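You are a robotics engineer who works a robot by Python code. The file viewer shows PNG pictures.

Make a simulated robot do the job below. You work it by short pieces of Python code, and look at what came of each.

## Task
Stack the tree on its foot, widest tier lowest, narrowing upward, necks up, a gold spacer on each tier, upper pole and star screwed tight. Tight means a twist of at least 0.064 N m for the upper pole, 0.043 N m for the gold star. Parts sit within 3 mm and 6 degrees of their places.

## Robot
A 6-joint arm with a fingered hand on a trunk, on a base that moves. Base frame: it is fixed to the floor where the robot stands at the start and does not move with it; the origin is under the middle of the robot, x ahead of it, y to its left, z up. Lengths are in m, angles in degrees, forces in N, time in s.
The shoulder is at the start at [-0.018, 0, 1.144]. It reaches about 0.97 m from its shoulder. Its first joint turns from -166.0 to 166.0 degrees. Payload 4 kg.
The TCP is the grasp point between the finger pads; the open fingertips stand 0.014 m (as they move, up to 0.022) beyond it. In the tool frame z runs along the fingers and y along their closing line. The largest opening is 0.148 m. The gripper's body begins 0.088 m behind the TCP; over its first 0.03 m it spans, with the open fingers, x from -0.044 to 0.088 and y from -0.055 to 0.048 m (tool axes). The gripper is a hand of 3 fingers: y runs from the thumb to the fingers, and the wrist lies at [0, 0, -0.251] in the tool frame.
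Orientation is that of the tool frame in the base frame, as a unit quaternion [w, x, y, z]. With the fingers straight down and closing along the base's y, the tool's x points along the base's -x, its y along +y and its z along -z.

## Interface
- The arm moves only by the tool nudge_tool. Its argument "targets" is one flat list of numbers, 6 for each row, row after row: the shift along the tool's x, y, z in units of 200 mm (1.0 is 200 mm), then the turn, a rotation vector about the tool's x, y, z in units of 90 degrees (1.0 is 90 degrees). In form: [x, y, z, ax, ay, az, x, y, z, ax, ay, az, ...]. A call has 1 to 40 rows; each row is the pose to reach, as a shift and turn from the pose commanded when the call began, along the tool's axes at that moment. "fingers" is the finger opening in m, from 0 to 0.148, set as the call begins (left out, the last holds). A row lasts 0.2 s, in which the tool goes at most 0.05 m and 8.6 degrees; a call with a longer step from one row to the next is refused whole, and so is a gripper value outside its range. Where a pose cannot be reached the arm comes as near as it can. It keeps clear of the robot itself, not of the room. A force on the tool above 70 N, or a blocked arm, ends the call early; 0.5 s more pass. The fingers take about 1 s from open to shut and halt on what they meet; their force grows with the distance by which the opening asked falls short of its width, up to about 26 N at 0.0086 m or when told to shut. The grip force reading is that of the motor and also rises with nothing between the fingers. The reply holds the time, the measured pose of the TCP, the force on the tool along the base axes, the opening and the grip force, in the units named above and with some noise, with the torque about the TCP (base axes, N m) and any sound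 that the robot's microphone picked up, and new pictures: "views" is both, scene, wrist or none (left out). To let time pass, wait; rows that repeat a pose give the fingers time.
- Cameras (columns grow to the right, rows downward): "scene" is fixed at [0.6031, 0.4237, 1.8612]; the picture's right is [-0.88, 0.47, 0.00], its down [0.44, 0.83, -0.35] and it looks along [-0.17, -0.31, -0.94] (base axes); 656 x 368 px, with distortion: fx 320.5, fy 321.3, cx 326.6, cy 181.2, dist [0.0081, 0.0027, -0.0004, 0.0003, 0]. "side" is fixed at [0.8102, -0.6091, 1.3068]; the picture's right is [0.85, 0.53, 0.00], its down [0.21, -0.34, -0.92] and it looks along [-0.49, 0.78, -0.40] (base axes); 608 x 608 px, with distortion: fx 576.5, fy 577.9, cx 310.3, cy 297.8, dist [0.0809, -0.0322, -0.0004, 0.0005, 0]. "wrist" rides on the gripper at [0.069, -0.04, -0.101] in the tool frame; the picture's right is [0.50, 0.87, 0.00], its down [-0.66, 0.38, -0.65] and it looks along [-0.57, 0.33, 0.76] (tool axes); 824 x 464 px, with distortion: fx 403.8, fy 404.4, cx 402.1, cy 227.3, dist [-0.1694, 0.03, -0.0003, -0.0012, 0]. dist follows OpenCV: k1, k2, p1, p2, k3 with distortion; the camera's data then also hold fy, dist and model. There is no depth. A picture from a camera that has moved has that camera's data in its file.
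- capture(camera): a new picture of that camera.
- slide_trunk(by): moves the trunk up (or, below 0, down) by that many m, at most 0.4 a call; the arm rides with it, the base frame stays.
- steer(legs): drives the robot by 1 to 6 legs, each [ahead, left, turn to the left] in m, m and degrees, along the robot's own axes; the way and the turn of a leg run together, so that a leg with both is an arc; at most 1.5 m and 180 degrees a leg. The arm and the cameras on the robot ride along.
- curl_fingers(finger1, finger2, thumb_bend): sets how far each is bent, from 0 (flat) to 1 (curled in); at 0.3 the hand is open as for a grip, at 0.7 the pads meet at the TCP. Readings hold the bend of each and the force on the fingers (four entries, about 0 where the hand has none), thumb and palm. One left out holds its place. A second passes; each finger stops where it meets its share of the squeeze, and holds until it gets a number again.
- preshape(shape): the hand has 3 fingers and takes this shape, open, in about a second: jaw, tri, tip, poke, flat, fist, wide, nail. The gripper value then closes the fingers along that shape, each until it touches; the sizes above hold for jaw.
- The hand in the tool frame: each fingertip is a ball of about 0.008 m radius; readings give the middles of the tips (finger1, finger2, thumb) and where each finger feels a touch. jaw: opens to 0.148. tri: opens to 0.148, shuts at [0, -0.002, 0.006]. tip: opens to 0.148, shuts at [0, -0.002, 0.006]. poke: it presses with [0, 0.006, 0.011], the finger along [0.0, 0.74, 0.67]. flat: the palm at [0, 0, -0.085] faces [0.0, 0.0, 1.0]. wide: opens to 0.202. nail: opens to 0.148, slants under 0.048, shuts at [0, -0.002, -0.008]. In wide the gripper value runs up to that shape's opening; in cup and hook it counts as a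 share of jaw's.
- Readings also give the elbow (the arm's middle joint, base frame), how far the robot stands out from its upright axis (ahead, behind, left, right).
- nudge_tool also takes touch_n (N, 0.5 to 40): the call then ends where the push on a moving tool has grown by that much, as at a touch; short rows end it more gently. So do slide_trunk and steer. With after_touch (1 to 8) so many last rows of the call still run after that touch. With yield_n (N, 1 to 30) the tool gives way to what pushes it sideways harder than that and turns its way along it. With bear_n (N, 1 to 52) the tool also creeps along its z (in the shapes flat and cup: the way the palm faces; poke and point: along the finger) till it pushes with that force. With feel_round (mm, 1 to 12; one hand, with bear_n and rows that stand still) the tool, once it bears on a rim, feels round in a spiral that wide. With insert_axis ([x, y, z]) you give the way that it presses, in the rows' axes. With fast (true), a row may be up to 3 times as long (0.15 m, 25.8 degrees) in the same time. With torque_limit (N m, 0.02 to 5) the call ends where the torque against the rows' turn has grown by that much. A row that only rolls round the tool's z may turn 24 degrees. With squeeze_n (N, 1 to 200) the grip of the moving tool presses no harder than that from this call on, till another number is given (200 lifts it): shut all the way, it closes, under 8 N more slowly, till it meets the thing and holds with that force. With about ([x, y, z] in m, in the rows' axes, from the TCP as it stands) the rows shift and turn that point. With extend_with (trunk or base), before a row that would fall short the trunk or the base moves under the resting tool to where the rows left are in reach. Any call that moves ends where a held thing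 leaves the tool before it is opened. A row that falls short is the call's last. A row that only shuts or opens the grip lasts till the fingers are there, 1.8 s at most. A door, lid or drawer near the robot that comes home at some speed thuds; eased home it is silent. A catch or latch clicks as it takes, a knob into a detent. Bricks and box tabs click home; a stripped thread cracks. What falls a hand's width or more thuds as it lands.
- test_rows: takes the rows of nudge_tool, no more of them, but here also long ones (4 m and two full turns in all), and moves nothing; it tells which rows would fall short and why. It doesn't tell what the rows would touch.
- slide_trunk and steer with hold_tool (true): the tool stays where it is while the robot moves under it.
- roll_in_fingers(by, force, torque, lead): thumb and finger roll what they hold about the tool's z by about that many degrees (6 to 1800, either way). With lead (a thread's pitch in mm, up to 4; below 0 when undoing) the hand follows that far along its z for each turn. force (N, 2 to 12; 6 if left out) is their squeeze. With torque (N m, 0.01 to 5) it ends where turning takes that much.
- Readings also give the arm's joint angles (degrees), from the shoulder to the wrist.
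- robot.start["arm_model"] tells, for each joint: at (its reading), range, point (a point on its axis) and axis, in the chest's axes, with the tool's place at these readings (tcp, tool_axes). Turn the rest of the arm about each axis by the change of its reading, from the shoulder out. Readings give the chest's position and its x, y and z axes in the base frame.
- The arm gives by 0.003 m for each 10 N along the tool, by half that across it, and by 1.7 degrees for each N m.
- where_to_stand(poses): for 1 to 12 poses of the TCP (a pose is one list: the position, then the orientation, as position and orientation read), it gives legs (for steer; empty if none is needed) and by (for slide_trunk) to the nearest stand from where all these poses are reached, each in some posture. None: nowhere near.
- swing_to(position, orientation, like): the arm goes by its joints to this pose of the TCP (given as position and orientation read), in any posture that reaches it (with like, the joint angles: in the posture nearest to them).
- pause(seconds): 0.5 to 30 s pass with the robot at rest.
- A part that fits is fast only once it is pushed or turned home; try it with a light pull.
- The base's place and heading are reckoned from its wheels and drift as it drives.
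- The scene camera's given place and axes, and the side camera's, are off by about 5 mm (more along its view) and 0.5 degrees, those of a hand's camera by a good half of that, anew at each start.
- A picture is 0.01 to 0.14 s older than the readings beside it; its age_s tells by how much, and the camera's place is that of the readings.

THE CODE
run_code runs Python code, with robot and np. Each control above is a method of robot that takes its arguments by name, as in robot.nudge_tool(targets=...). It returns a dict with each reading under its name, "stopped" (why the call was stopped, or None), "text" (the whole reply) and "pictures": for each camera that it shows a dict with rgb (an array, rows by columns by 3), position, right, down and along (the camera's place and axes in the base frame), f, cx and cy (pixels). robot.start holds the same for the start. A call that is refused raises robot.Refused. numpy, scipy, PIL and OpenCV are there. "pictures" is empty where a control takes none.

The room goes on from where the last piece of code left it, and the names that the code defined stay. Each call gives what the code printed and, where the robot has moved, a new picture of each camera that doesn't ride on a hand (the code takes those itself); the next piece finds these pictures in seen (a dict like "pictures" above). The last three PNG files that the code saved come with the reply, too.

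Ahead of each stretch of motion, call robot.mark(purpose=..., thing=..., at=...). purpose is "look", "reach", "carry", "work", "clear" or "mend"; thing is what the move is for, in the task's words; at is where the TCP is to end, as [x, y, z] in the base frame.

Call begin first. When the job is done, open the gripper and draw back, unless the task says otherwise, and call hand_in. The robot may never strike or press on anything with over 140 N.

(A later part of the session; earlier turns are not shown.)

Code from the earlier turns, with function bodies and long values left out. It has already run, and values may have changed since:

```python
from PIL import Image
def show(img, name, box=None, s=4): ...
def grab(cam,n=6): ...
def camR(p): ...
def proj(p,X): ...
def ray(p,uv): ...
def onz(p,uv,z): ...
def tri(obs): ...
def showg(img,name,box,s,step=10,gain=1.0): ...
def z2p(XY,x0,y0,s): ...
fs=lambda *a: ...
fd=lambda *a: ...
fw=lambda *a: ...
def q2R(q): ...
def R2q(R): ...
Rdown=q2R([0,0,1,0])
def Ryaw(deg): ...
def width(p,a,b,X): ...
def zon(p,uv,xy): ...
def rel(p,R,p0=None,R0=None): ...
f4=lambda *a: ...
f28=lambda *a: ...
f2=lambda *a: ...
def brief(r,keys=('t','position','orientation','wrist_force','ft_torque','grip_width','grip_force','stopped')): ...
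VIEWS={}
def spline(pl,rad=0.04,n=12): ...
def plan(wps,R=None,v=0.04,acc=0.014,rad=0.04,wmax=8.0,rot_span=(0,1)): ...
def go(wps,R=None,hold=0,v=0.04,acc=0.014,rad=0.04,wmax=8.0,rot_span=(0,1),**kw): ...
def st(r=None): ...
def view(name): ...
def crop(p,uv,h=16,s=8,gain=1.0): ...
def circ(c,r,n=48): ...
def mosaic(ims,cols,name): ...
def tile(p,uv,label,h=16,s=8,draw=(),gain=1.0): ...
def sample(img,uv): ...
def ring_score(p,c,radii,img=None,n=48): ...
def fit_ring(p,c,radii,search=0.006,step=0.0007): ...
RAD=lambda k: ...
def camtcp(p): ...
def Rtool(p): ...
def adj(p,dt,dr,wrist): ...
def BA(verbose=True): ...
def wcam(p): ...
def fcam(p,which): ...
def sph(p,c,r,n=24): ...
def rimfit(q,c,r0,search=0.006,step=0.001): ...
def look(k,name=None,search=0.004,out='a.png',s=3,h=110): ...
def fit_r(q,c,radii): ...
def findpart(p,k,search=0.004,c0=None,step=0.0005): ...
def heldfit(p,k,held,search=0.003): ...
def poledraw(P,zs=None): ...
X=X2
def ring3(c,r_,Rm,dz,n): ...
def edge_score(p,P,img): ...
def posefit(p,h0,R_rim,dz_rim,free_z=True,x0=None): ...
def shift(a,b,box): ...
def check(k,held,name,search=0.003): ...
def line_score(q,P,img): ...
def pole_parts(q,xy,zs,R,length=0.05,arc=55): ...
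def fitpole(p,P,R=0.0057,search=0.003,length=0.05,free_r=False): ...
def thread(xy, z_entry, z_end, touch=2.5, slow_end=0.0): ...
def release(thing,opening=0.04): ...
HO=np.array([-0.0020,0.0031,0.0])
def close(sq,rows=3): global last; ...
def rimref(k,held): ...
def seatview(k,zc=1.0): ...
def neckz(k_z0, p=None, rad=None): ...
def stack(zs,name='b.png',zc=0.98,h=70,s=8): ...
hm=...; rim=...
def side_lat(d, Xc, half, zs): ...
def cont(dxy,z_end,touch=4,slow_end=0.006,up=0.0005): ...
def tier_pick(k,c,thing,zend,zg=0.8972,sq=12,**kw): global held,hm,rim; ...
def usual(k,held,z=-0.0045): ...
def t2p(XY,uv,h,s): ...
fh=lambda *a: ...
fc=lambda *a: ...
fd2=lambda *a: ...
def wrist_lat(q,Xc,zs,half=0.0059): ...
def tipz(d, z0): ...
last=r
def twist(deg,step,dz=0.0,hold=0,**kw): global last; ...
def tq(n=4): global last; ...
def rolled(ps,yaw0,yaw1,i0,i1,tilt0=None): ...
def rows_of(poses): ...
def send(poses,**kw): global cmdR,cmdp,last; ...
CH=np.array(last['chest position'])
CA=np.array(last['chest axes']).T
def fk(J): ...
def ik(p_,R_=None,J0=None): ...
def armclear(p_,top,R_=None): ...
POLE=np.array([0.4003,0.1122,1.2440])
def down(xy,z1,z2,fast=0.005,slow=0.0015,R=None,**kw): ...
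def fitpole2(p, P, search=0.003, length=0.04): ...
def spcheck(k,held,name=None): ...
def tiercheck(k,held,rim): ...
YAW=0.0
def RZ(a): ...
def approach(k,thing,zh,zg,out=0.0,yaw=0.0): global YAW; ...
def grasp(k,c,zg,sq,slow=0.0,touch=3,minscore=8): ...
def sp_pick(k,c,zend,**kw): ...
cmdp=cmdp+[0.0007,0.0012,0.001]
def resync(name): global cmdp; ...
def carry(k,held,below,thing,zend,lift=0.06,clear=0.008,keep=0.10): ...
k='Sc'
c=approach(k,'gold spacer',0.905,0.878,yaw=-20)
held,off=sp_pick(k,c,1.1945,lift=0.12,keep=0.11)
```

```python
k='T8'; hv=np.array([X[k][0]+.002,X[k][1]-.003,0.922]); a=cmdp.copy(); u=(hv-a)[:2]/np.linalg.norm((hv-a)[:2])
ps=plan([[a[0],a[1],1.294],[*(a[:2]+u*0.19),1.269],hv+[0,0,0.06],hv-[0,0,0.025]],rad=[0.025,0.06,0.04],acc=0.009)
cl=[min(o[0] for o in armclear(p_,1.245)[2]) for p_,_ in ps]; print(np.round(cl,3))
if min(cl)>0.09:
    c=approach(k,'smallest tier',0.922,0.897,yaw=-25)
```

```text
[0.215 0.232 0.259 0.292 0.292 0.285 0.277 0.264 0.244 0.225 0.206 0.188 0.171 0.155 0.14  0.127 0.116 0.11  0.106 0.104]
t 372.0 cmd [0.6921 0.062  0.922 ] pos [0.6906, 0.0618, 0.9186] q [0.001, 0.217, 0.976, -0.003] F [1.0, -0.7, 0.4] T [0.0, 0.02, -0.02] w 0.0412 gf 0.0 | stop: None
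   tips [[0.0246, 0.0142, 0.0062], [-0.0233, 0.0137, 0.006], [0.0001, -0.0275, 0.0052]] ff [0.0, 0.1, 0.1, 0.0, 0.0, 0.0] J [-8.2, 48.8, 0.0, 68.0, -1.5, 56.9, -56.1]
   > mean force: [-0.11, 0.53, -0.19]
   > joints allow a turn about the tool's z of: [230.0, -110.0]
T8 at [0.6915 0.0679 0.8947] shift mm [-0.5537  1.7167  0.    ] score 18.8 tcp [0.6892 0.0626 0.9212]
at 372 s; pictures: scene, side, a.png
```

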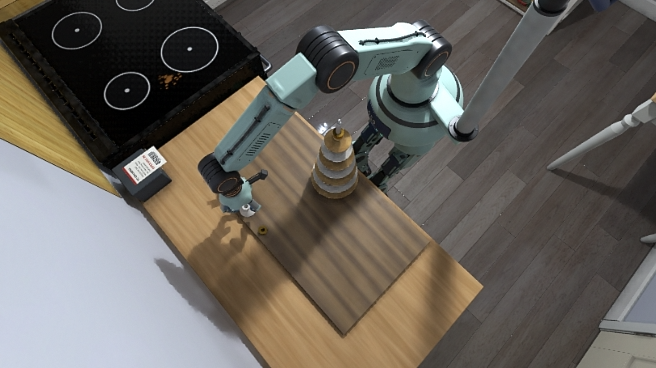

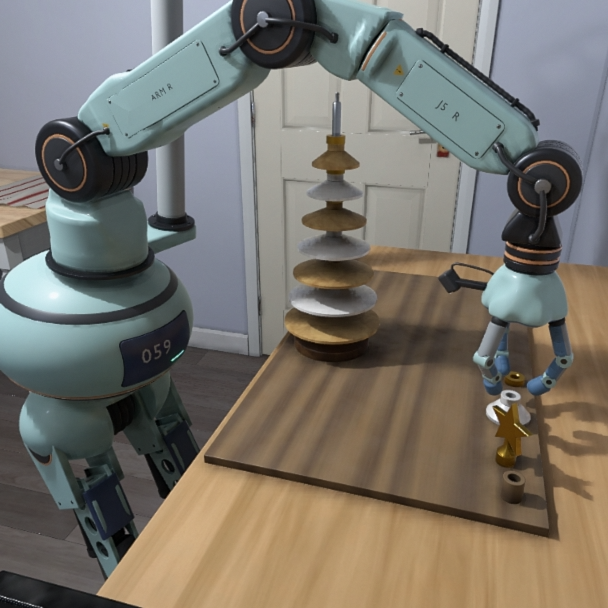

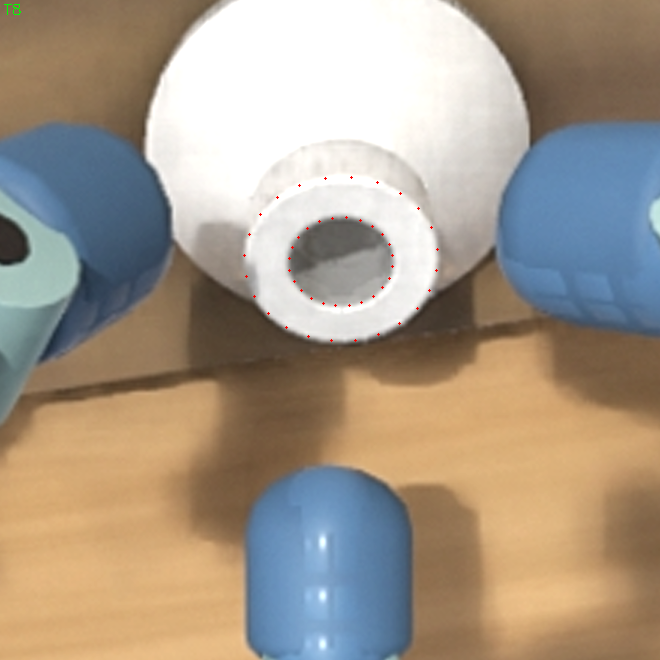

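```python
def tier_pick(k,c,thing,zend,zg=0.8972,sq=12,**kw):
    global held,rim,hm
    hm=None
    held=grasp(k,c,zg,sq)
    if held is not None and last['grip_force']>0.5*sq and last['grip_width']>0.015:
        rim=rimref(k,held); held=RZ(-YAW).apply(held); carry(k,held,0.0335,thing,zend,**kw); hm=tiercheck(k,held,rim)
tier_pick(k,c,'smallest tier',1.223,zg=0.8967,lift=0.10,keep=0.13)
```

```text
t 373.4 cmd [0.6935 0.0634 0.8967] pos [0.694, 0.0634, 0.8963] q [0.002, 0.217, 0.976, -0.002] F [0.0, 0.0, -0.5] T [0.0, -0.01, 0.03] w 0.0412 gf 0.1 | stop: None
   tips [[0.0246, 0.0142, 0.0062], [-0.0233, 0.0137, 0.006], [0.0001, -0.0275, 0.0052]] ff [0.0, 0.0, 0.0, 0.0, 0.0, 0.0] J [-8.2, 51.4, 0.0, 66.9, -1.5, 55.3, -56.1]
   > joints allow a turn about the tool's z of: [230.0, -110.0]
before closing: off centre mm [-1.8952  0.8596] score 20.1 z 0.8965474182107437
t 375.2 cmd [0.6935 0.0634 0.8967] pos [0.6937, 0.0634, 0.8963] q [0.002, 0.217, 0.976, -0.002] F [1.3, 0.1, 0.7] T [-0.01, 0.04, -0.03] w 0.0217 gf 8.2 | stop: None
   tips [[0.0134, 0.0091, 0.006], [-0.015, 0.008, 0.0049], [-0.0003, -0.018, 0.0045]] ff [7.4, 6.7, 0.1, 0.1, 6.3, 0.0] J [-8.2, 51.4, 0.0, 67.0, -1.5, 55.3, -56.1]
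   > mean force: [-0.18, 0.01, 0.38]
   > touch: [[0.01, 0.0058, 0.0064], [-0.0101, 0.005, 0.0049], [0.0014, -0.0138, 0.0048]]
   > joints allow a turn about the tool's z of: [230.0, -110.0]
T8 at [0.6925 0.0656 0.8947] shift mm [ 0.2728 -1.7901  0.    ] score 16.6 tcp [0.6944 0.0629 0.8965]
held [-0.0019  0.0027 -0.0018]
rim (np.float32(6.2148767), np.float64(0.0269), np.float64(-0.0255))
t 379.9 cmd [0.4032 0.1105 1.2855] pos [0.4038, 0.1104, 1.2843] q [-0.001, -0.001, 1.0, 0.0] F [0.2, -0.5, -0.5] T [0.03, 0.01, -0.01] w 0.0209 gf 8.7 | stop: None
   tips [[0.0153, 0.0076, 0.0061], [-0.0143, 0.0077, 0.005], [-0.0003, -0.018, 0.0045]] ff [8.3, 7.3, 0.1, 0.0, 7.0, 0.1] J [-24.5, -7.8, 0.0, 95.7, -2.5, 86.5, -65.6]
   > touch: [[0.0099, 0.0046, 0.0066], [-0.0089, 0.0059, 0.0054], [0.0004, -0.0129, 0.005]]
   > joints allow a turn about the tool's z of: [230.0, -100.0]
tcp-cmd mm [ 1.1684  0.0241 -0.4132] neck shift [-0.2859  0.4803] tilt [-0.6399 -0.0411] score 26.2 bore-pole mm [0.9004 0.2251]
side: tier [1.4745 1.5529] [53.1023 53.4844] pole [0.7535 0.8557 0.7788]
wrist: pole at z [1.156 1.146 1.136] [-0.5062  0.5454  2.0726] [17.2804 15.6759  9.6189] tier -0.28677445329756623
at 380 s; pictures: scene, side, a.png
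```

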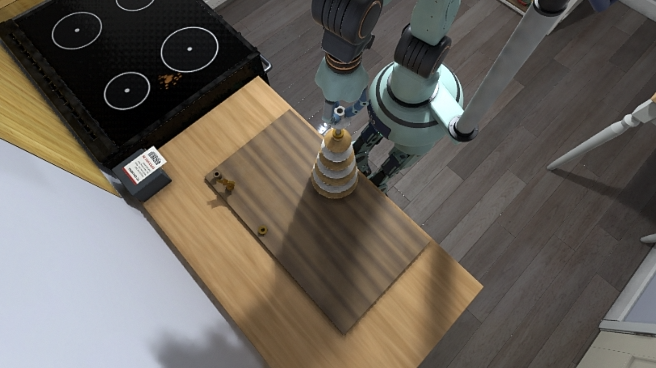

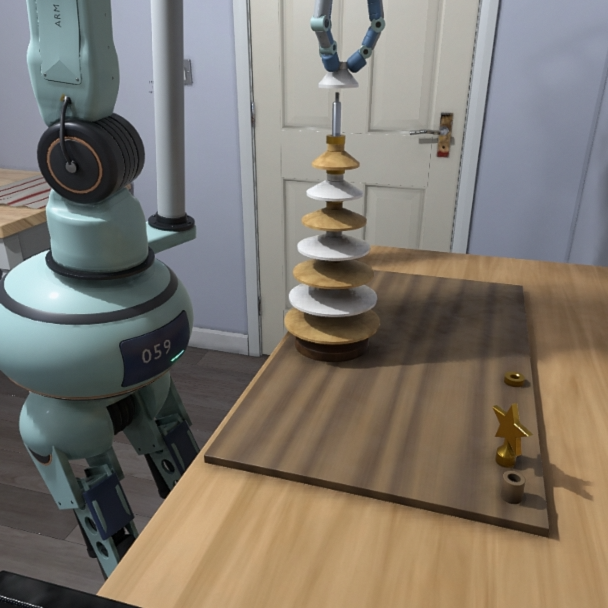

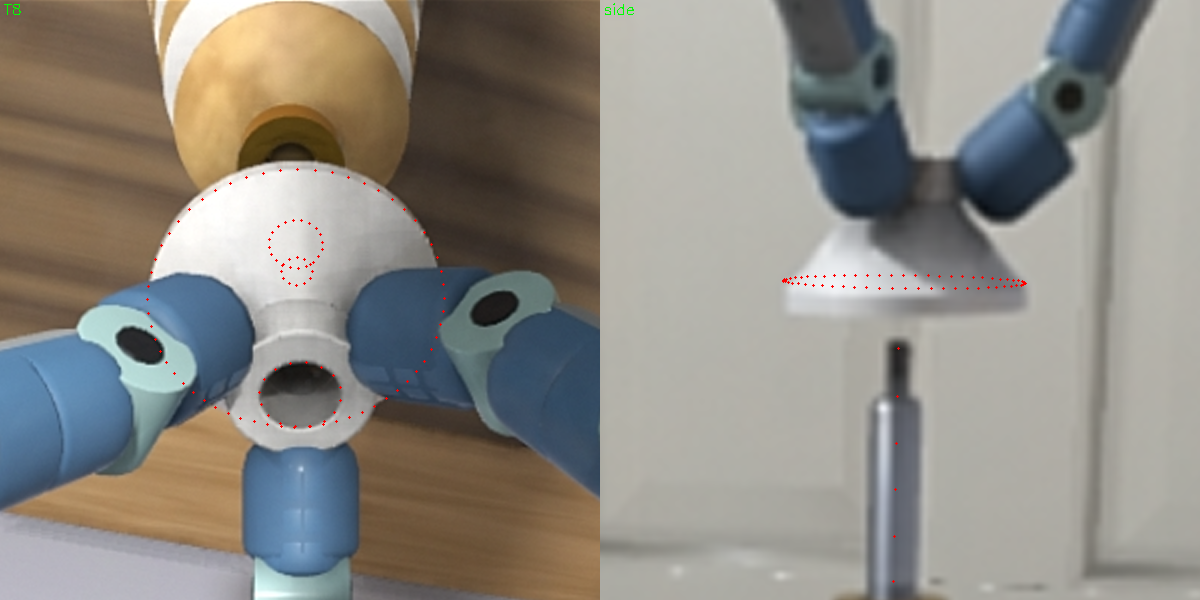

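```python
r=thread(cmdp[:2]+[-0.0007,-0.0002],1.2323+0.0335,1.220,touch=3.5,slow_end=0.007)
seatview(k,1.21)
```

```text
t 384.1 cmd [0.4025 0.1103 1.2227] pos [0.4032, 0.1094, 1.2229] q [-0.001, -0.001, 1.0, 0.0] F [0.0, 0.0, 0.4] T [-0.02, -0.01, -0.03] w 0.0206 gf 10.5 | stop: stopped in row 18: the force on the tool changed by as much as was asked; the commanded pose now lies on the row's line, as far along as the tool got
   tips [[0.0137, 0.0081, 0.0059], [-0.0143, 0.0077, 0.005], [0.0003, -0.0167, 0.005]] ff [10.9, 8.6, 0.0, 0.0, 9.3, 0.0] J [-23.9, -7.5, 0.0, 105.6, -2.5, 76.3, -65.8]
   > touch: [[0.0095, 0.0046, 0.006], [-0.01, 0.0066, 0.0049], [0.0009, -0.0118, 0.0051]]
   > joints allow a turn about the tool's z of: [230.0, -100.0]
   > stopped in row 18: the force on the tool changed by as much as was asked; the commanded pose now lies on the row's line, as far along as the tool got
tcp [0.4034 0.1096 1.2227]
at 384 s; pictures: scene, side, a.png
```

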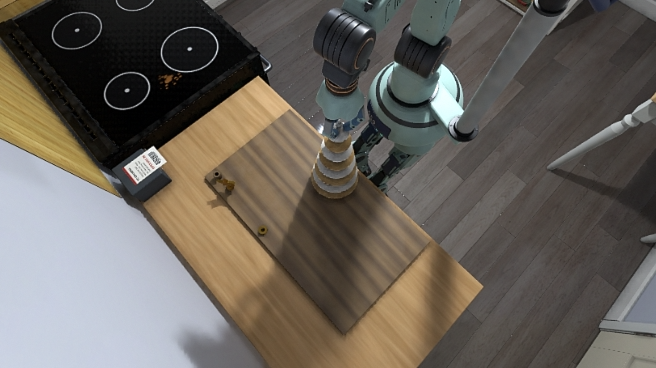

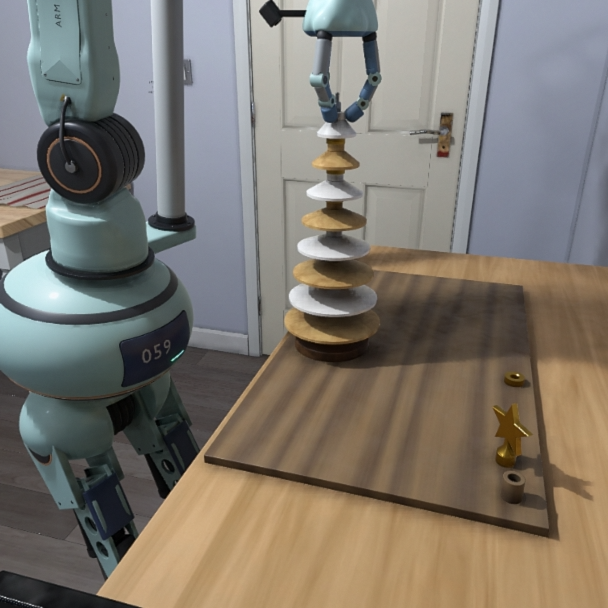

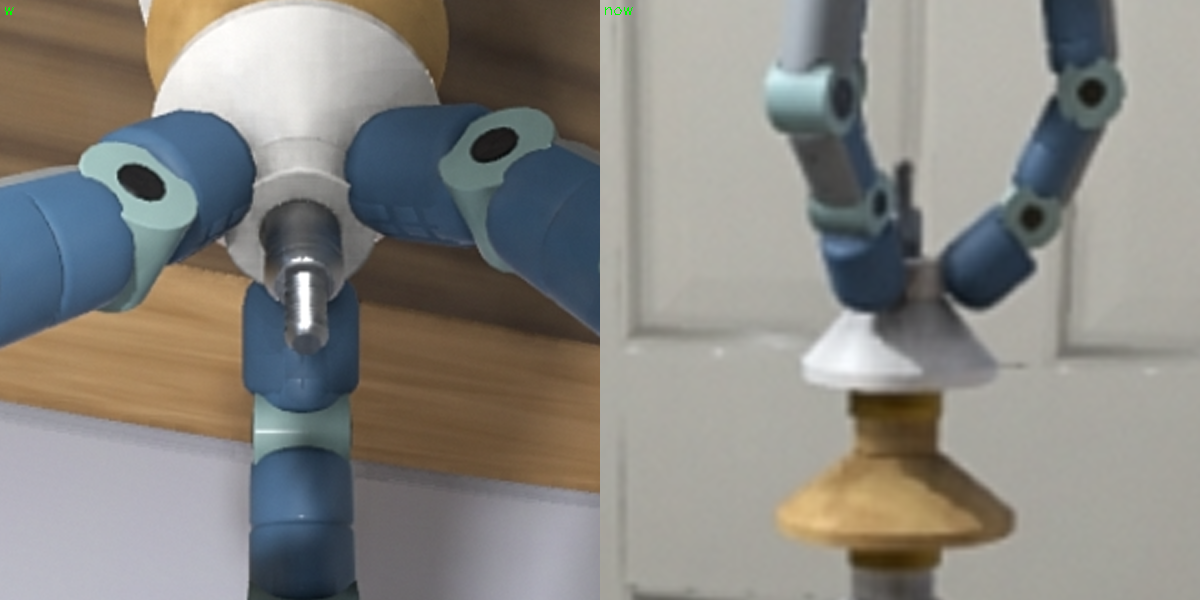

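```python
CH0=CH.copy()
for sh in [(0,0),(0.012,-0.06),(0.015,-0.08),(0.02,-0.10),(0.025,-0.12)]:
    CH=CH0+[sh[0],sh[1],0]
    print(sh,'Sd',*armclear([X['Sd'][0]+.002,X['Sd'][1]-.003,0.877],1.245))
    print('      star',armclear([0.7147,-0.027,0.88],1.245)[0],'top',armclear([0.402,0.109,1.33],1.245)[0])
CH=CH0
```

```text
(0, 0) Sd [-15.9  53.9   0.   65.7  -2.1  54.3 -73. ] [0.39  0.062 1.298] [(np.float64(0.074), array([-0.01 , -0.05 ,  0.053])), (np.float64(0.057), array([ 0.03 , -0.038,  0.03 ]))]
      star [  0.   55.1   0.   62.    0.   56.5 -90. ] top [-24.8  -7.5   0.   87.9  -2.7  93.9 -65.5]
(0.012, -0.06) Sd [-21.2  55.4   0.   62.9  -2.8  55.8 -67.3] [0.396 0.033 1.291] [(np.float64(0.091), array([-0.004, -0.079,  0.046])), (np.float64(0.076), array([ 0.039, -0.061,  0.021]))]
      star [ -5.3  53.6   0.   65.4  -0.7  54.7 -84.3] top [-34.8  -4.6   0.   85.2  -3.6  94.2 -55.6]
(0.015, -0.08) Sd [-23.   56.3   0.   61.1  -3.   56.7 -65.5] [0.397 0.023 1.286] [(np.float64(0.098), array([-0.003, -0.089,  0.041])), (np.float64(0.082), array([ 0.04 , -0.07 ,  0.017]))]
      star [ -7.1  53.5   0.   65.7  -1.   54.6 -82.4] top [-37.8  -3.2   0.   83.8  -3.9  94.3 -52.7]
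(0.02, -0.1) Sd [-24.7  57.    0.   59.8  -3.2  57.4 -63.7] [0.4   0.014 1.282] [(np.float64(0.105), array([-0.001, -0.099,  0.037])), (np.float64(0.089), array([ 0.045, -0.076,  0.011]))]
      star [ -8.9  53.1   0.   66.4  -1.2  54.2 -80.4] top [-40.8  -1.8   0.   82.5  -4.2  94.5 -49.8]
(0.025, -0.12) Sd [-26.5  57.9   0.   58.2  -3.3  58.3 -61.9] [0.402 0.004 1.277] [(np.float64(0.113), array([ 0.002, -0.108,  0.032])), (np.float64(0.097), array([ 0.047, -0.084,  0.007]))]
      star [-10.8  52.9   0.   67.   -1.5  53.9 -78.4] top [-43.6  -0.3   0.   80.9  -4.4  94.8 -46.9]
at 384 s; pictures: none, as the robot has not moved
```

```python
release('smallest tier')
print(last['grip_width'], last['fingertips'])
r=go([[cmdp[0],cmdp[1],1.295]],R=Rdown,acc=0.009); st()
seatview('T8',1.2)
print(robot.where_to_stand(poses=[[0.68,0.15,0.876,0,0,1,0],[0.4025,0.1103,1.33,0,0,1,0],[0.7127,-0.0243,0.876,0,0,1,0]]))
```

```text
released: w 0.0402 F [-0.2, -0.1, -0.5] []
0.0402 [[0.0247, 0.0141, 0.0064], [-0.0249, 0.0138, 0.005], [0.0003, -0.0276, 0.0062]]
t 386.5 cmd [0.4025 0.1103 1.295 ] pos [0.4035, 0.1113, 1.2955] q [-0.001, -0.001, 1.0, 0.0] F [-0.4, -0.6, 0.0] T [-0.02, 0.01, -0.01] w 0.0402 gf 0.1 | stop: None
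   tips [[0.0248, 0.0138, 0.0055], [-0.0249, 0.0138, 0.005], [0.0003, -0.0276, 0.0062]] ff [0.0, 0.0, 0.0, 0.1, 0.0, 0.0] J [-24.5, -7.8, 0.0, 93.9, -2.5, 88.2, -65.6]
   > joints allow a turn about the tool's z of: [230.0, -100.0]
tcp [0.4033 0.1104 1.2976]
{'stopped': None, 'text': 'legs: []\nby: 0.0', 'legs': [], 'by': 0.0, 'pictures': {}}
at 387 s; pictures: scene, side, a.png
```

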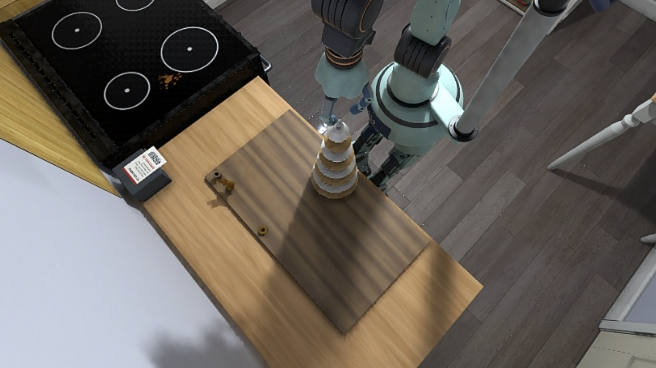

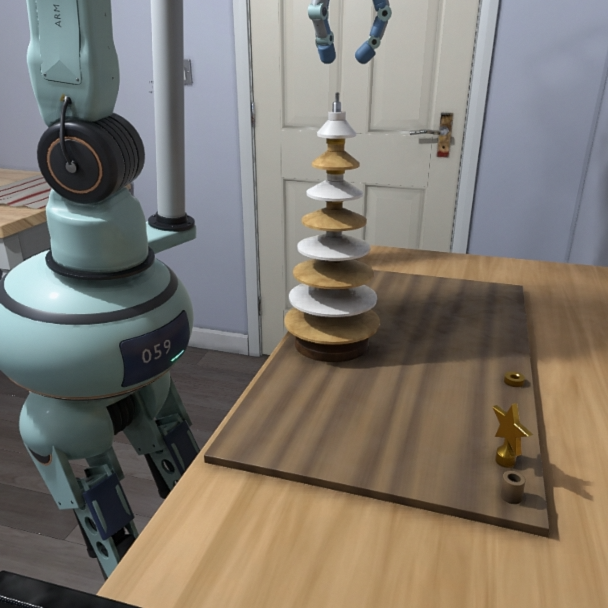

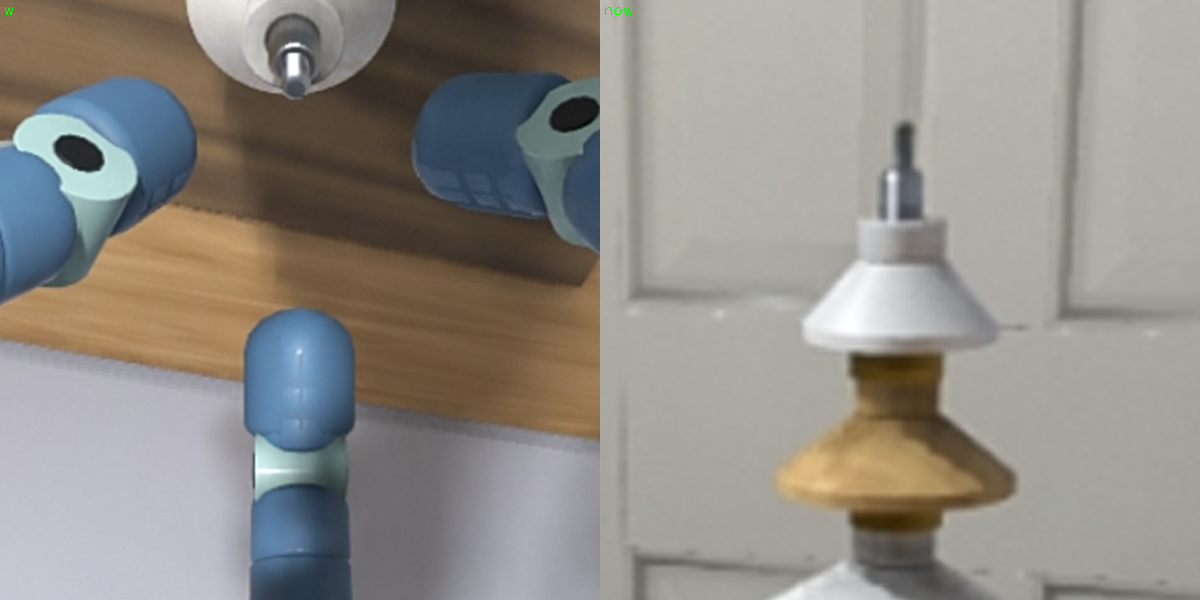

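```python
sc=fcam(seen['scene'],'scene')
for uv,z in (((268,65),0.80),((262,72),0.86),((258,77),0.85),((240,30),0.88),((481,287),0.85)):
    print(uv,onz(sc,uv,z))
CH0=np.array(last['chest position']); print(CH0,CH,last['chest axes'],CA)
for leg in ([0.0,0.0],[0.015,-0.08],[0.02,-0.09],[0.02,-0.10]):
    CH=CH0+np.r_[leg,0]
    print('leg',leg)
    for p_ in ([0.68,0.15,0.8755],[0.68,0.15,0.905],[0.68,0.15,0.965],[0.66,0.148,1.05],[0.62,0.14,1.17],[0.7147,-0.027,0.8755],[0.4025,0.1103,1.32]):
        print('  ',p_,armclear(p_,1.2445))
CH=CH0.copy()
```

```text
(268, 65) [ 0.3867 -0.4708  0.8   ]
(262, 72) [ 0.4324 -0.4014  0.86  ]
(258, 77) [ 0.4536 -0.3957  0.85  ]
(240, 30) [ 0.4299 -0.6074  0.88  ]
(481, 287) [0.1717 0.615  0.85  ]
[ 0.0285 -0.0264  1.1478] [ 0.0285 -0.0264  1.1478] [[0.9938, -0.0003, -0.1108], [0.0003, 1.0, 0.0], [0.1108, 0.0, 0.9938]] [[ 0.9938  0.0003  0.1109]
 [-0.0003  1.      0.    ]
 [-0.1109  0.      0.9938]]
leg [0.0, 0.0]
   [0.68, 0.15, 0.8755] (array([-15.9,  54.1,   0. ,  65.7,  -2.1,  54.2, -72.9]), array([0.39 , 0.063, 1.298]), [(np.float64(0.073), array([-0.01 , -0.049,  0.053])), (np.float64(0.056), array([ 0.03 , -0.037,  0.029]))])
   [0.68, 0.15, 0.905] (array([-16. ,  51.4,   0. ,  65.7,  -2.1,  56.8, -73. ]), array([0.383, 0.061, 1.313]), [(np.float64(0.088), array([-0.021, -0.053,  0.067])), (np.float64(0.065), array([ 0.032, -0.037,  0.043]))])
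   [0.68, 0.15, 0.965] (array([-16.2,  46.8,   0. ,  64.4,  -2. ,  62.8, -73. ]), array([0.369, 0.057, 1.34 ]), [(np.float64(0.114), array([-0.039, -0.058,  0.091])), (np.float64(0.085), array([ 0.04 , -0.034,  0.067]))])
   [0.66, 0.148, 1.05] (array([-16.7,  38.3,   0. ,  66. ,  -2. ,  69.6, -72.7]), array([0.338, 0.049, 1.385]), [(np.float64(0.164), array([-0.084, -0.069,  0.122])), (np.float64(0.125), array([ 0.039, -0.032,  0.114]))])
   [0.62, 0.14, 1.17] (array([-17.5,  27.4,   0. ,  65.2,  -1.9,  81.3, -72.3]), array([0.289, 0.036, 1.436]), [(np.float64(0.224), array([-0.153, -0.088,  0.139])), (np.float64(0.189), array([ 0.018, -0.036,  0.185]))])
   [0.7147, -0.027, 0.8755] (array([  0. ,  55.6,   0. ,  62. ,   0. ,  56.1, -90. ]), array([ 0.406, -0.027,  1.287]), [(np.float64(0.144), array([-0.016, -0.139,  0.034])), (np.float64(0.145), array([ 0.018, -0.139,  0.037]))])
   [0.4025, 0.1103, 1.32] (array([-24.9,  -7.6,   0. ,  89.7,  -2.7,  92.2, -65.3]), array([ 0.089, -0.031,  1.519]), [(np.float64(0.361), array([-0.332, -0.14 ,  0.023])), (np.float64(0.322), array([-0.041, -0.022,  0.319]))])
leg [0.015, -0.08]
   [0.68, 0.15, 0.8755] (array([-23. ,  56.5,   0. ,  61.1,  -3. ,  56.6, -65.5]), array([0.397, 0.024, 1.285]), [(np.float64(0.097), array([-0.003, -0.089,  0.04 ])), (np.float64(0.082), array([ 0.04 , -0.069,  0.016]))])
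   [0.68, 0.15, 0.905] (array([-23.1,  53.9,   0. ,  61.2,  -2.9,  59.1, -65.5]), array([0.391, 0.021, 1.3  ]), [(np.float64(0.107), array([-0.009, -0.091,  0.056])), (np.float64(0.086), array([ 0.046, -0.067,  0.028]))])
   [0.68, 0.15, 0.965] (array([-23.3,  49.4,   0. ,  59.7,  -2.8,  65.1, -65.6]), array([0.379, 0.016, 1.327]), [(np.float64(0.128), array([-0.021, -0.096,  0.082])), (np.float64(0.099), array([ 0.051, -0.064,  0.056]))])
   [0.66, 0.148, 1.05] (array([-24.2,  41.1,   0. ,  61.3,  -2.7,  71.8, -65.1]), array([0.351, 0.006, 1.372]), [(np.float64(0.173), array([-0.057, -0.109,  0.122])), (np.float64(0.131), array([ 0.052, -0.059,  0.104]))])
   [0.62, 0.14, 1.17] (array([-25.7,  30.5,   0. ,  60.6,  -2.8,  83.2, -64.1]), array([ 0.306, -0.01 ,  1.424]), [(np.float64(0.232), array([-0.121, -0.133,  0.148])), (np.float64(0.191), array([ 0.033, -0.061,  0.178]))])
   [0.7147, -0.027, 0.8755] (array([ -7.1,  53.9,   0. ,  65.6,  -1. ,  54.2, -82.4]), array([ 0.415, -0.066,  1.298]), [(np.float64(0.186), array([ 0.001, -0.18 ,  0.047])), (np.float64(0.184), array([ 0.045, -0.175,  0.036]))])
   [0.4025, 0.1103, 1.32] (array([-37.8,  -3.3,   0. ,  85.6,  -3.9,  92.7, -52.6]), array([ 0.128, -0.096,  1.517]), [(np.float64(0.376), array([-0.305, -0.214,  0.051])), (np.float64(0.322), array([-0.04 , -0.033,  0.318]))])
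leg [0.02, -0.09]
   [0.68, 0.15, 0.8755] (array([-24. ,  56.4,   0. ,  61.3,  -3.1,  56.5, -64.5]), array([0.4  , 0.019, 1.285]), [(np.float64(0.102), array([-0.   , -0.094,  0.041])), (np.float64(0.086), array([ 0.042, -0.074,  0.017]))])
   [0.68, 0.15, 0.905] (array([-24.1,  53.8,   0. ,  61.4,  -3. ,  59. , -64.5]), array([0.394, 0.016, 1.301]), [(np.float64(0.112), array([-0.006, -0.096,  0.056])), (np.float64(0.09), array([ 0.048, -0.071,  0.029]))])
   [0.68, 0.15, 0.965] (array([-24.3,  49.3,   0. ,  60. ,  -2.9,  65. , -64.6]), array([0.382, 0.011, 1.327]), [(np.float64(0.132), array([-0.019, -0.102,  0.083])), (np.float64(0.103), array([ 0.053, -0.068,  0.056]))])
   [0.66, 0.148, 1.05] (array([-25.3,  41. ,   0. ,  61.5,  -2.9,  71.7, -64. ]), array([0.353, 0.001, 1.373]), [(np.float64(0.176), array([-0.054, -0.115,  0.123])), (np.float64(0.134), array([ 0.054, -0.063,  0.105]))])
   [0.62, 0.14, 1.17] (array([-26.8,  30.4,   0. ,  60.7,  -2.9,  83.1, -63. ]), array([ 0.309, -0.016,  1.424]), [(np.float64(0.235), array([-0.117, -0.14 ,  0.148])), (np.float64(0.193), array([ 0.035, -0.065,  0.178]))])
   [0.7147, -0.027, 0.8755] (array([ -8. ,  53.3,   0. ,  66.9,  -1.1,  53.5, -81.4]), array([ 0.417, -0.071,  1.301]), [(np.float64(0.192), array([ 0.   , -0.186,  0.049])), (np.float64(0.189), array([ 0.047, -0.179,  0.039]))])
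   [0.4025, 0.1103, 1.32] (array([-39.5,  -2.9,   0. ,  85.3,  -4.1,  92.7, -50.8]), array([ 0.134, -0.104,  1.516]), [(np.float64(0.377), array([-0.299, -0.224,  0.051])), (np.float64(0.322), array([-0.039, -0.034,  0.318]))])
leg [0.02, -0.1]
   [0.68, 0.15, 0.8755] (array([-24.8,  57.2,   0. ,  59.8,  -3.2,  57.3, -63.7]), array([0.4  , 0.014, 1.281]), [(np.float64(0.105), array([-0.   , -0.098,  0.036])), (np.float64(0.089), array([ 0.042, -0.078,  0.013]))])
   [0.68, 0.15, 0.905] (array([-24.9,  54.6,   0. ,  59.8,  -3.1,  59.8, -63.7]), array([0.394, 0.011, 1.296]), [(np.float64(0.114), array([-0.006, -0.101,  0.052])), (np.float64(0.092), array([ 0.048, -0.075,  0.025]))])
   [0.68, 0.15, 0.965] (array([-25.1,  50.1,   0. ,  58.3,  -3. ,  65.8, -63.8]), array([0.382, 0.006, 1.323]), [(np.float64(0.133), array([-0.018, -0.106,  0.078])), (np.float64(0.104), array([ 0.054, -0.072,  0.052]))])
   [0.66, 0.148, 1.05] (array([-26.1,  41.9,   0. ,  60. ,  -2.9,  72.5, -63.2]), array([ 0.355, -0.004,  1.369]), [(np.float64(0.176), array([-0.049, -0.118,  0.121])), (np.float64(0.133), array([ 0.055, -0.066,  0.102]))])
   [0.62, 0.14, 1.17] (array([-27.7,  31.4,   0. ,  59.2,  -3. ,  83.8, -62.1]), array([ 0.312, -0.021,  1.42 ]), [(np.float64(0.235), array([-0.112, -0.144,  0.148])), (np.float64(0.192), array([ 0.036, -0.068,  0.176]))])
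   [0.7147, -0.027, 0.8755] (array([ -8.9,  53.6,   0. ,  66.4,  -1.2,  53.8, -80.4]), array([ 0.417, -0.076,  1.3  ]), [(np.float64(0.197), array([ 0.004, -0.19 ,  0.049])), (np.float64(0.193), array([ 0.051, -0.183,  0.035]))])
   [0.4025, 0.1103, 1.32] (array([-40.8,  -1.9,   0. ,  84.2,  -4.2,  92.9, -49.6]), array([ 0.139, -0.11 ,  1.515]), [(np.float64(0.38), array([-0.296, -0.231,  0.06 ])), (np.float64(0.322), array([-0.038, -0.035,  0.318]))])
at 387 s; pictures: none, as the robot has not moved
```

```python
robot.mark(purpose='reach',thing='gold spacer',at=[0.68,0.15,0.878])
r=robot.steer(legs=[[0.015,-0.085,0]]); last=r
print(r['text'])
p=view('afterstep'); print('camtcp',camtcp(p), Rtool(p).as_quat())
CH=np.array(r['chest position']); CA=np.array(r['chest axes']).T
Image.fromarray(p['rgb']).save('a.png')
```

```text
t: 388.3
position: [0.4178, 0.0267, 1.2952]
orientation: [-0.001, -0.001, 1.0, 0.0]
wrist_force: [-0.6, -0.2, 0.0]
ft_torque: [-0.01, -0.01, 0.0]
grip_width: 0.0402
grip_force: 0.2
shape: tip
bend: [0.59, 0.59, 0.6]
finger forces: [0.0, 0.1, 0.0, 0.0, 0.1, 0.0]
fingertips: [[0.0248, 0.0138, 0.0055], [-0.0249, 0.0138, 0.005], [0.0003, -0.0276, 0.0062]]
joint angles: [-24.5, -7.7, 0.0, 93.9, -2.5, 88.2, -65.6]
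elbow: [0.1034, -0.1109, 1.5187]
trunk travel left (down, up): [-0.292, 0.025]
robot x, y, heading: [0.088, -0.1078, -0.1]
stands out: [0.391, 0.263, 0.346, 0.26]
chest position: [0.0427, -0.1094, 1.1482]
chest axes: [[0.9938, -0.0008, -0.1109], [0.0008, 1.0, 0.0004], [0.1109, -0.0004, 0.9938]]
stops so far: 1
camtcp [0.418  0.0269 1.2964] [-0.0008  1.      0.0002 -0.0016]
at 388 s; pictures: scene, side, a.png
```

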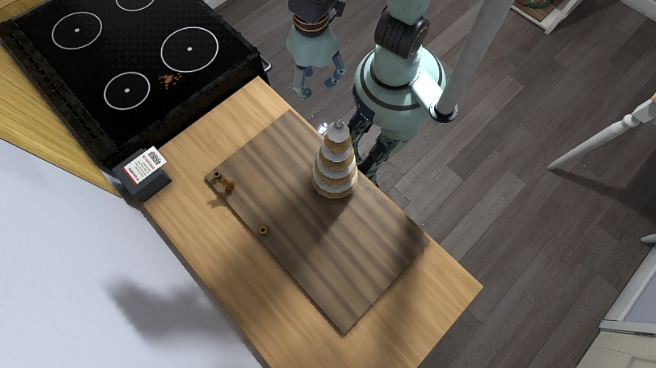

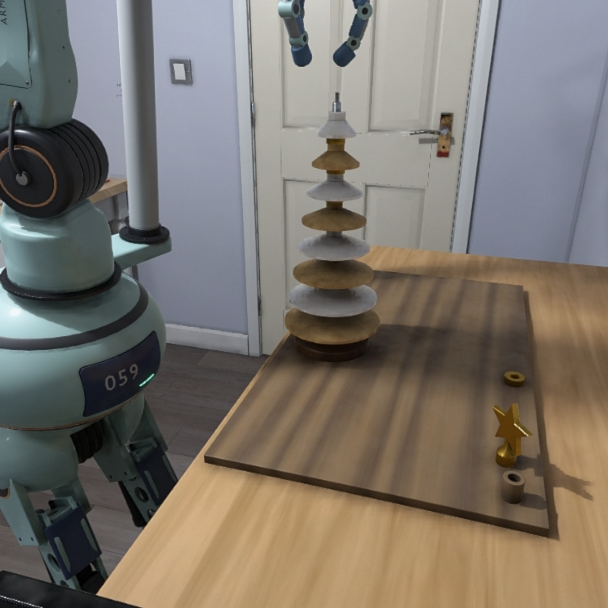

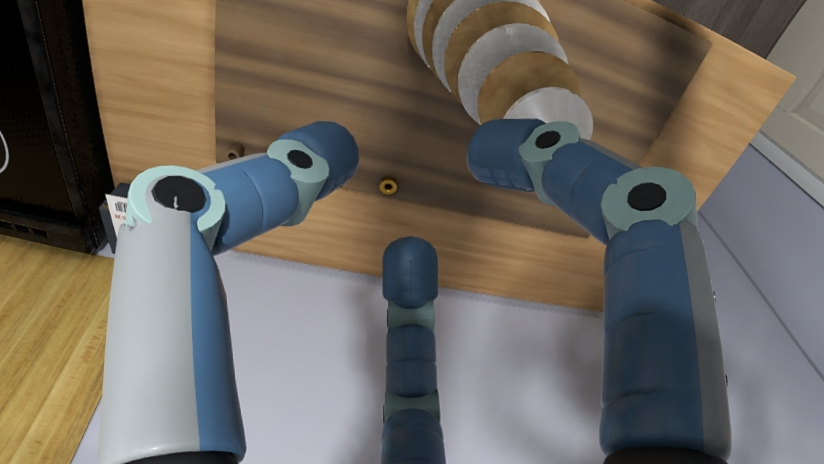

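```python
cmdp=np.array([0.4170,0.0260,1.295]); cmdR=Rdown
q=wcam(VIEWS['afterstep']); print('Sd seen at',onz(q,(388,185),0.8736), X['Sd'])
YAW=0.0
zh=0.905
hov=np.array([X['Sd'][0],X['Sd'][1],zh])-np.array(HO)-[0.0005,0.0005,0]
wps=[[0.60,0.085,1.22],[hov[0],hov[1],zh+0.07],hov]
ps=plan(wps,R=Rdown,rad=[0.08,0.04],acc=0.009)
for p_,_ in ps[::2]: 
    a=armclear(p_,1.2445); print(np.round(p_,3),round(np.linalg.norm(p_[:2]-POLE[:2]),3),a[2][0][0],a[2][1][0])
robot.mark(purpose='reach',thing='gold spacer',at=[float(hov[0]),float(hov[1]),0.878])
r=send(ps+[ps[-1]]*2); st()
c=look('Sd','hSd',search=0.006); resync('hSd')
```

```text
Sd seen at [0.6754 0.1519 0.8736] [0.6781 0.1527 0.8736]
[0.425 0.029 1.292] 0.087 0.387 0.31
[0.464 0.041 1.276] 0.095 0.372 0.295
[0.53  0.063 1.248] 0.139 0.334 0.27
[0.591 0.086 1.205] 0.193 0.284 0.234
[0.626 0.106 1.139] 0.226 0.243 0.19
[0.65  0.125 1.066] 0.25 0.2 0.149
[0.673 0.144 0.993] 0.274 0.148 0.111
[0.68  0.149 0.932] 0.282 0.118 0.092
[0.68  0.149 0.905] 0.282 0.108 0.087
t 392.2 cmd [0.6796 0.1491 0.905 ] pos [0.6802, 0.1507, 0.903] q [-0.001, -0.001, 1.0, 0.0] F [-0.4, -0.1, 0.0] T [0.03, 0.01, 0.0] w 0.0402 gf 0.0 | stop: None
   tips [[0.0248, 0.0138, 0.0055], [-0.0249, 0.0138, 0.005], [0.0003, -0.0276, 0.0062]] ff [0.0, 0.0, 0.0, 0.0, 0.1, 0.0] J [-23.4, 54.5, 0.0, 60.1, -2.8, 59.8, -65.5]
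   > mean force: [-0.12, -0.11, -0.22]
   > joints allow a turn about the tool's z of: [230.0, -100.0]
Sd at [0.677  0.1534 0.8736] shift mm [-1.0463  0.7606  0.    ] score 13.1 tcp [0.68   0.1504 0.9035]
at 392 s; pictures: scene, side, a.png
```

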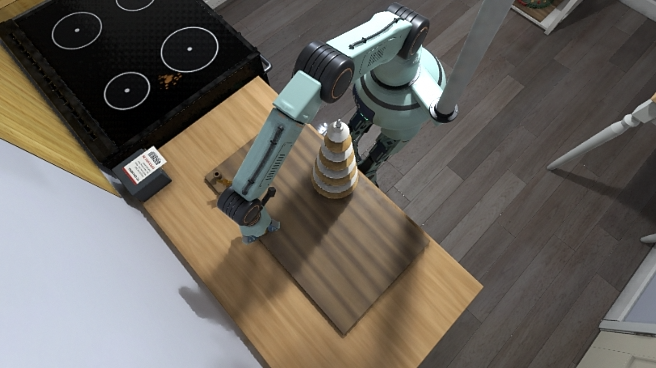

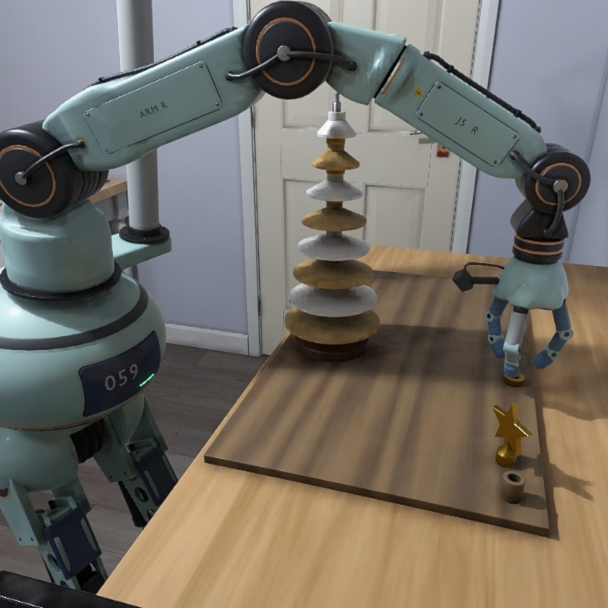

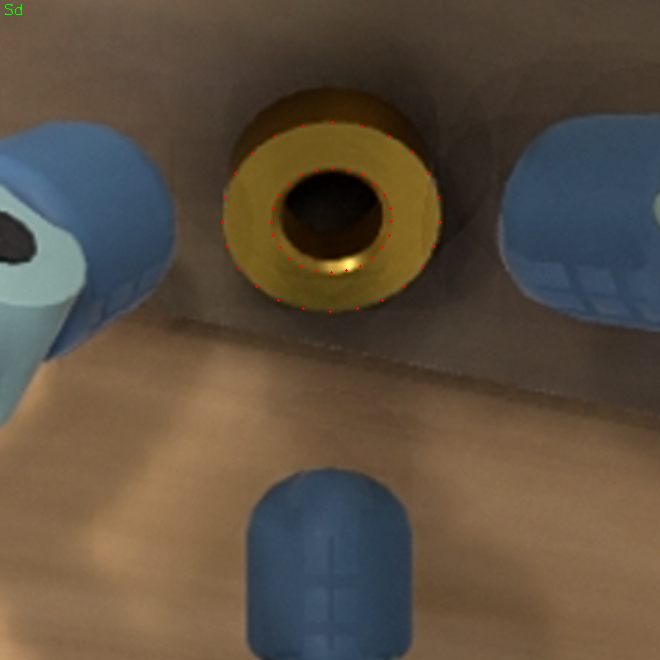

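```python
held,off=sp_pick('Sd',c,1.2355,lift=0.14,keep=0.11)
```

```text
t 394.8 cmd [0.679  0.1496 0.8774] pos [0.6789, 0.1508, 0.8763] q [-0.001, 0.0, 1.0, 0.0] F [-0.4, 0.0, 0.6] T [-0.02, -0.02, 0.0] w 0.0397 gf 0.1 | stop: stopped in row 10: the force on the tool changed by as much as was asked; the commanded pose now lies on the row's line, as far along as the tool got
   tips [[0.0243, 0.0137, 0.0064], [-0.0249, 0.0138, 0.005], [0.0003, -0.0276, 0.0062]] ff [0.1, 0.1, 0.0, 0.1, 0.4, 0.0] J [-23.3, 56.6, 0.0, 60.5, -2.9, 57.3, -65.3]
   > touch: [-, -, [-0.0017, -0.0287, 0.0152]]
   > joints allow a turn about the tool's z of: [230.0, -100.0]
   > stopped in row 10: the force on the tool changed by as much as was asked; the commanded pose now lies on the row's line, as far along as the tool got
before closing: off centre mm [0.4471 0.0443] score 14.1 z 0.8773715564066676
t 396.4 cmd [0.679  0.1496 0.8774] pos [0.6779, 0.1509, 0.8772] q [-0.001, -0.001, 1.0, 0.0] F [0.1, 0.0, 0.5] T [0.01, 0.02, -0.03] w 0.0213 gf 8.1 | stop: None
   tips [[0.016, 0.0086, 0.0055], [-0.0172, 0.0099, 0.006], [-0.0001, -0.0177, 0.0053]] ff [6.6, 7.3, 0.1, 0.0, 6.9, 0.0] J [-23.4, 56.7, 0.0, 60.3, -2.9, 57.3, -65.3]
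   > mean force: [-0.32, -0.59, 0.89]
   > touch: [[0.0102, 0.0069, 0.0055], [-0.0124, 0.0071, 0.0051], [-0.0013, -0.0111, 0.0057]]
   > joints allow a turn about the tool's z of: [230.0, -100.0]
Sd at [0.6775 0.1566 0.8736] shift mm [-0.9832  3.5465  0.    ] score 11.3 tcp [0.6783 0.1515 0.8775]
held [-0.0008  0.0051 -0.0039]
t 401.1 cmd [0.4007 0.1068 1.2665] pos [0.4003, 0.1086, 1.2674] q [-0.001, 0.0, 1.0, 0.0] F [0.2, 0.1, 0.8] T [-0.02, 0.0, 0.03] w 0.022 gf 7.8 | stop: None
   tips [[0.016, 0.0086, 0.0055], [-0.0169, 0.0101, 0.0043], [-0.0001, -0.0177, 0.0053]] ff [7.1, 7.9, 0.1, 0.0, 5.9, 0.0] J [-37.4, -3.8, 0.0, 94.8, -3.7, 84.1, -52.5]
   > touch: [[0.0103, 0.0075, 0.0045], [-0.0121, 0.0087, 0.0046], [-0.0005, -0.0104, 0.0054]]
   > joints allow a turn about the tool's z of: [220.0, -120.0]
tcp-cmd mm [-0.0421  1.762   1.046 ] held [-0.0002  0.0056 -0.0045] score 9.3 pole [0.4012 0.1142] 12.9 bore-pole mm [-0.663  -0.0333] bore-POLE [0.218  1.9581]
at 401 s; pictures: scene, side, a.png, b.png
```

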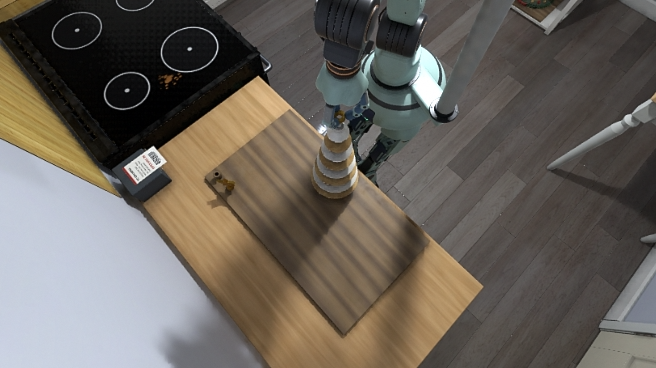

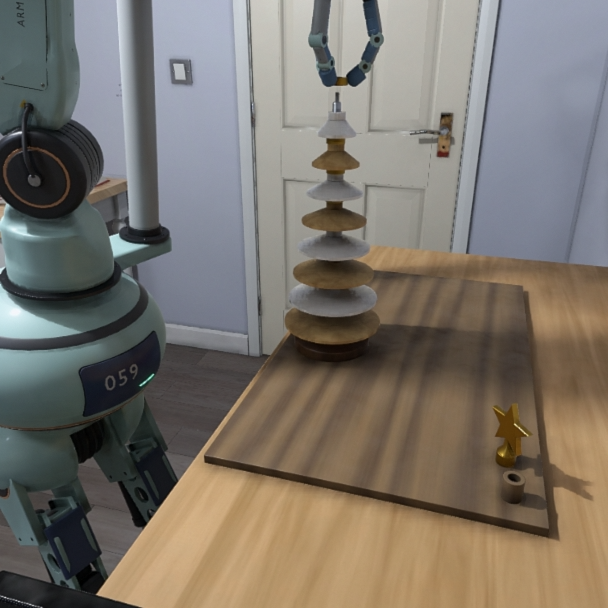

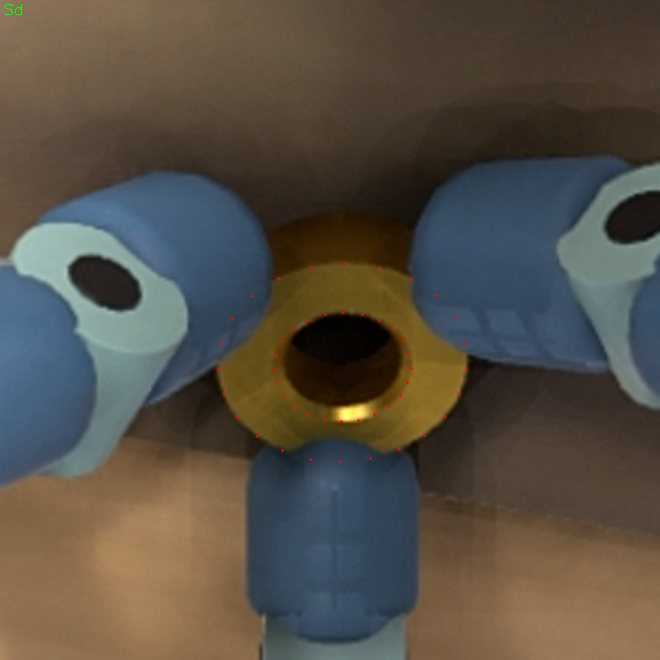

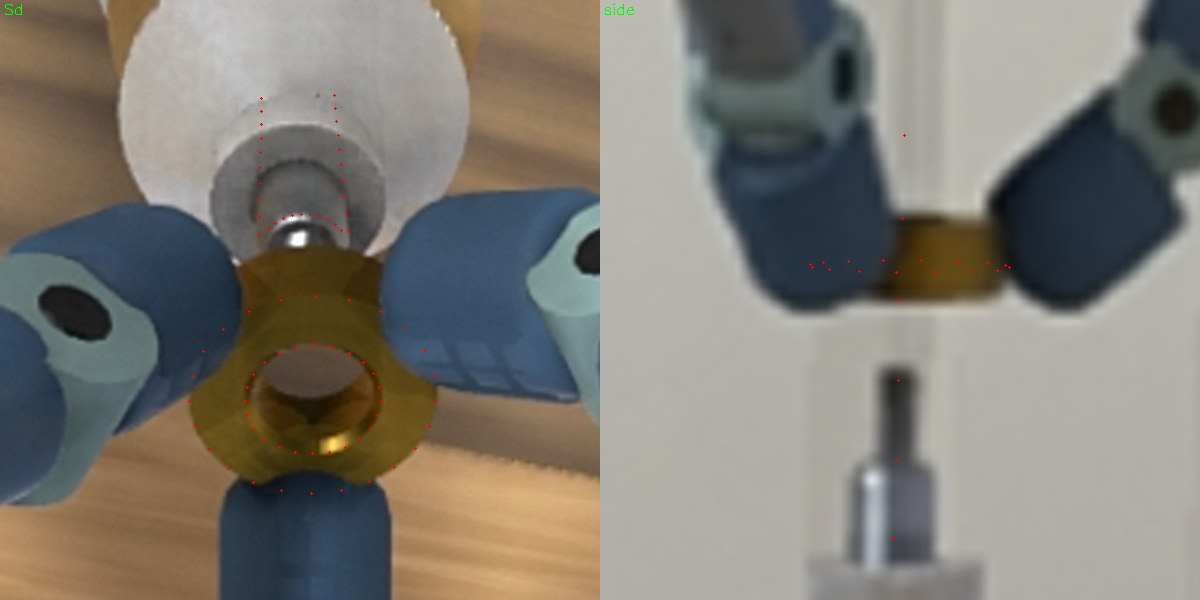

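```python
r=thread(cmdp[:2]+[0.0001,-0.0007],1.2323+0.0145,1.2335,touch=2.5,slow_end=0.006)
seatview('Sd',1.22)
```

```text
t 403.8 cmd [0.4008 0.1061 1.2335] pos [0.4008, 0.1073, 1.2357] q [-0.001, -0.001, 1.0, 0.0] F [-0.1, 0.1, 0.4] T [0.02, 0.01, 0.02] w 0.0208 gf 6.8 | stop: None
   tips [[0.016, 0.0086, 0.0055], [-0.0169, 0.0101, 0.0043], [0.0005, -0.0166, 0.0063]] ff [6.2, 7.2, 0.1, 0.0, 4.8, 0.0] J [-36.8, -3.6, 0.0, 99.9, -3.7, 78.8, -52.7]
   > touch: [[0.0094, 0.0075, 0.005], [-0.012, 0.0069, 0.0047], [-0.0005, -0.0112, 0.0065]]
   > joints allow a turn about the tool's z of: [220.0, -120.0]
tcp [0.4024 0.1071 1.236 ]
at 404 s; pictures: scene, side, a.png
```

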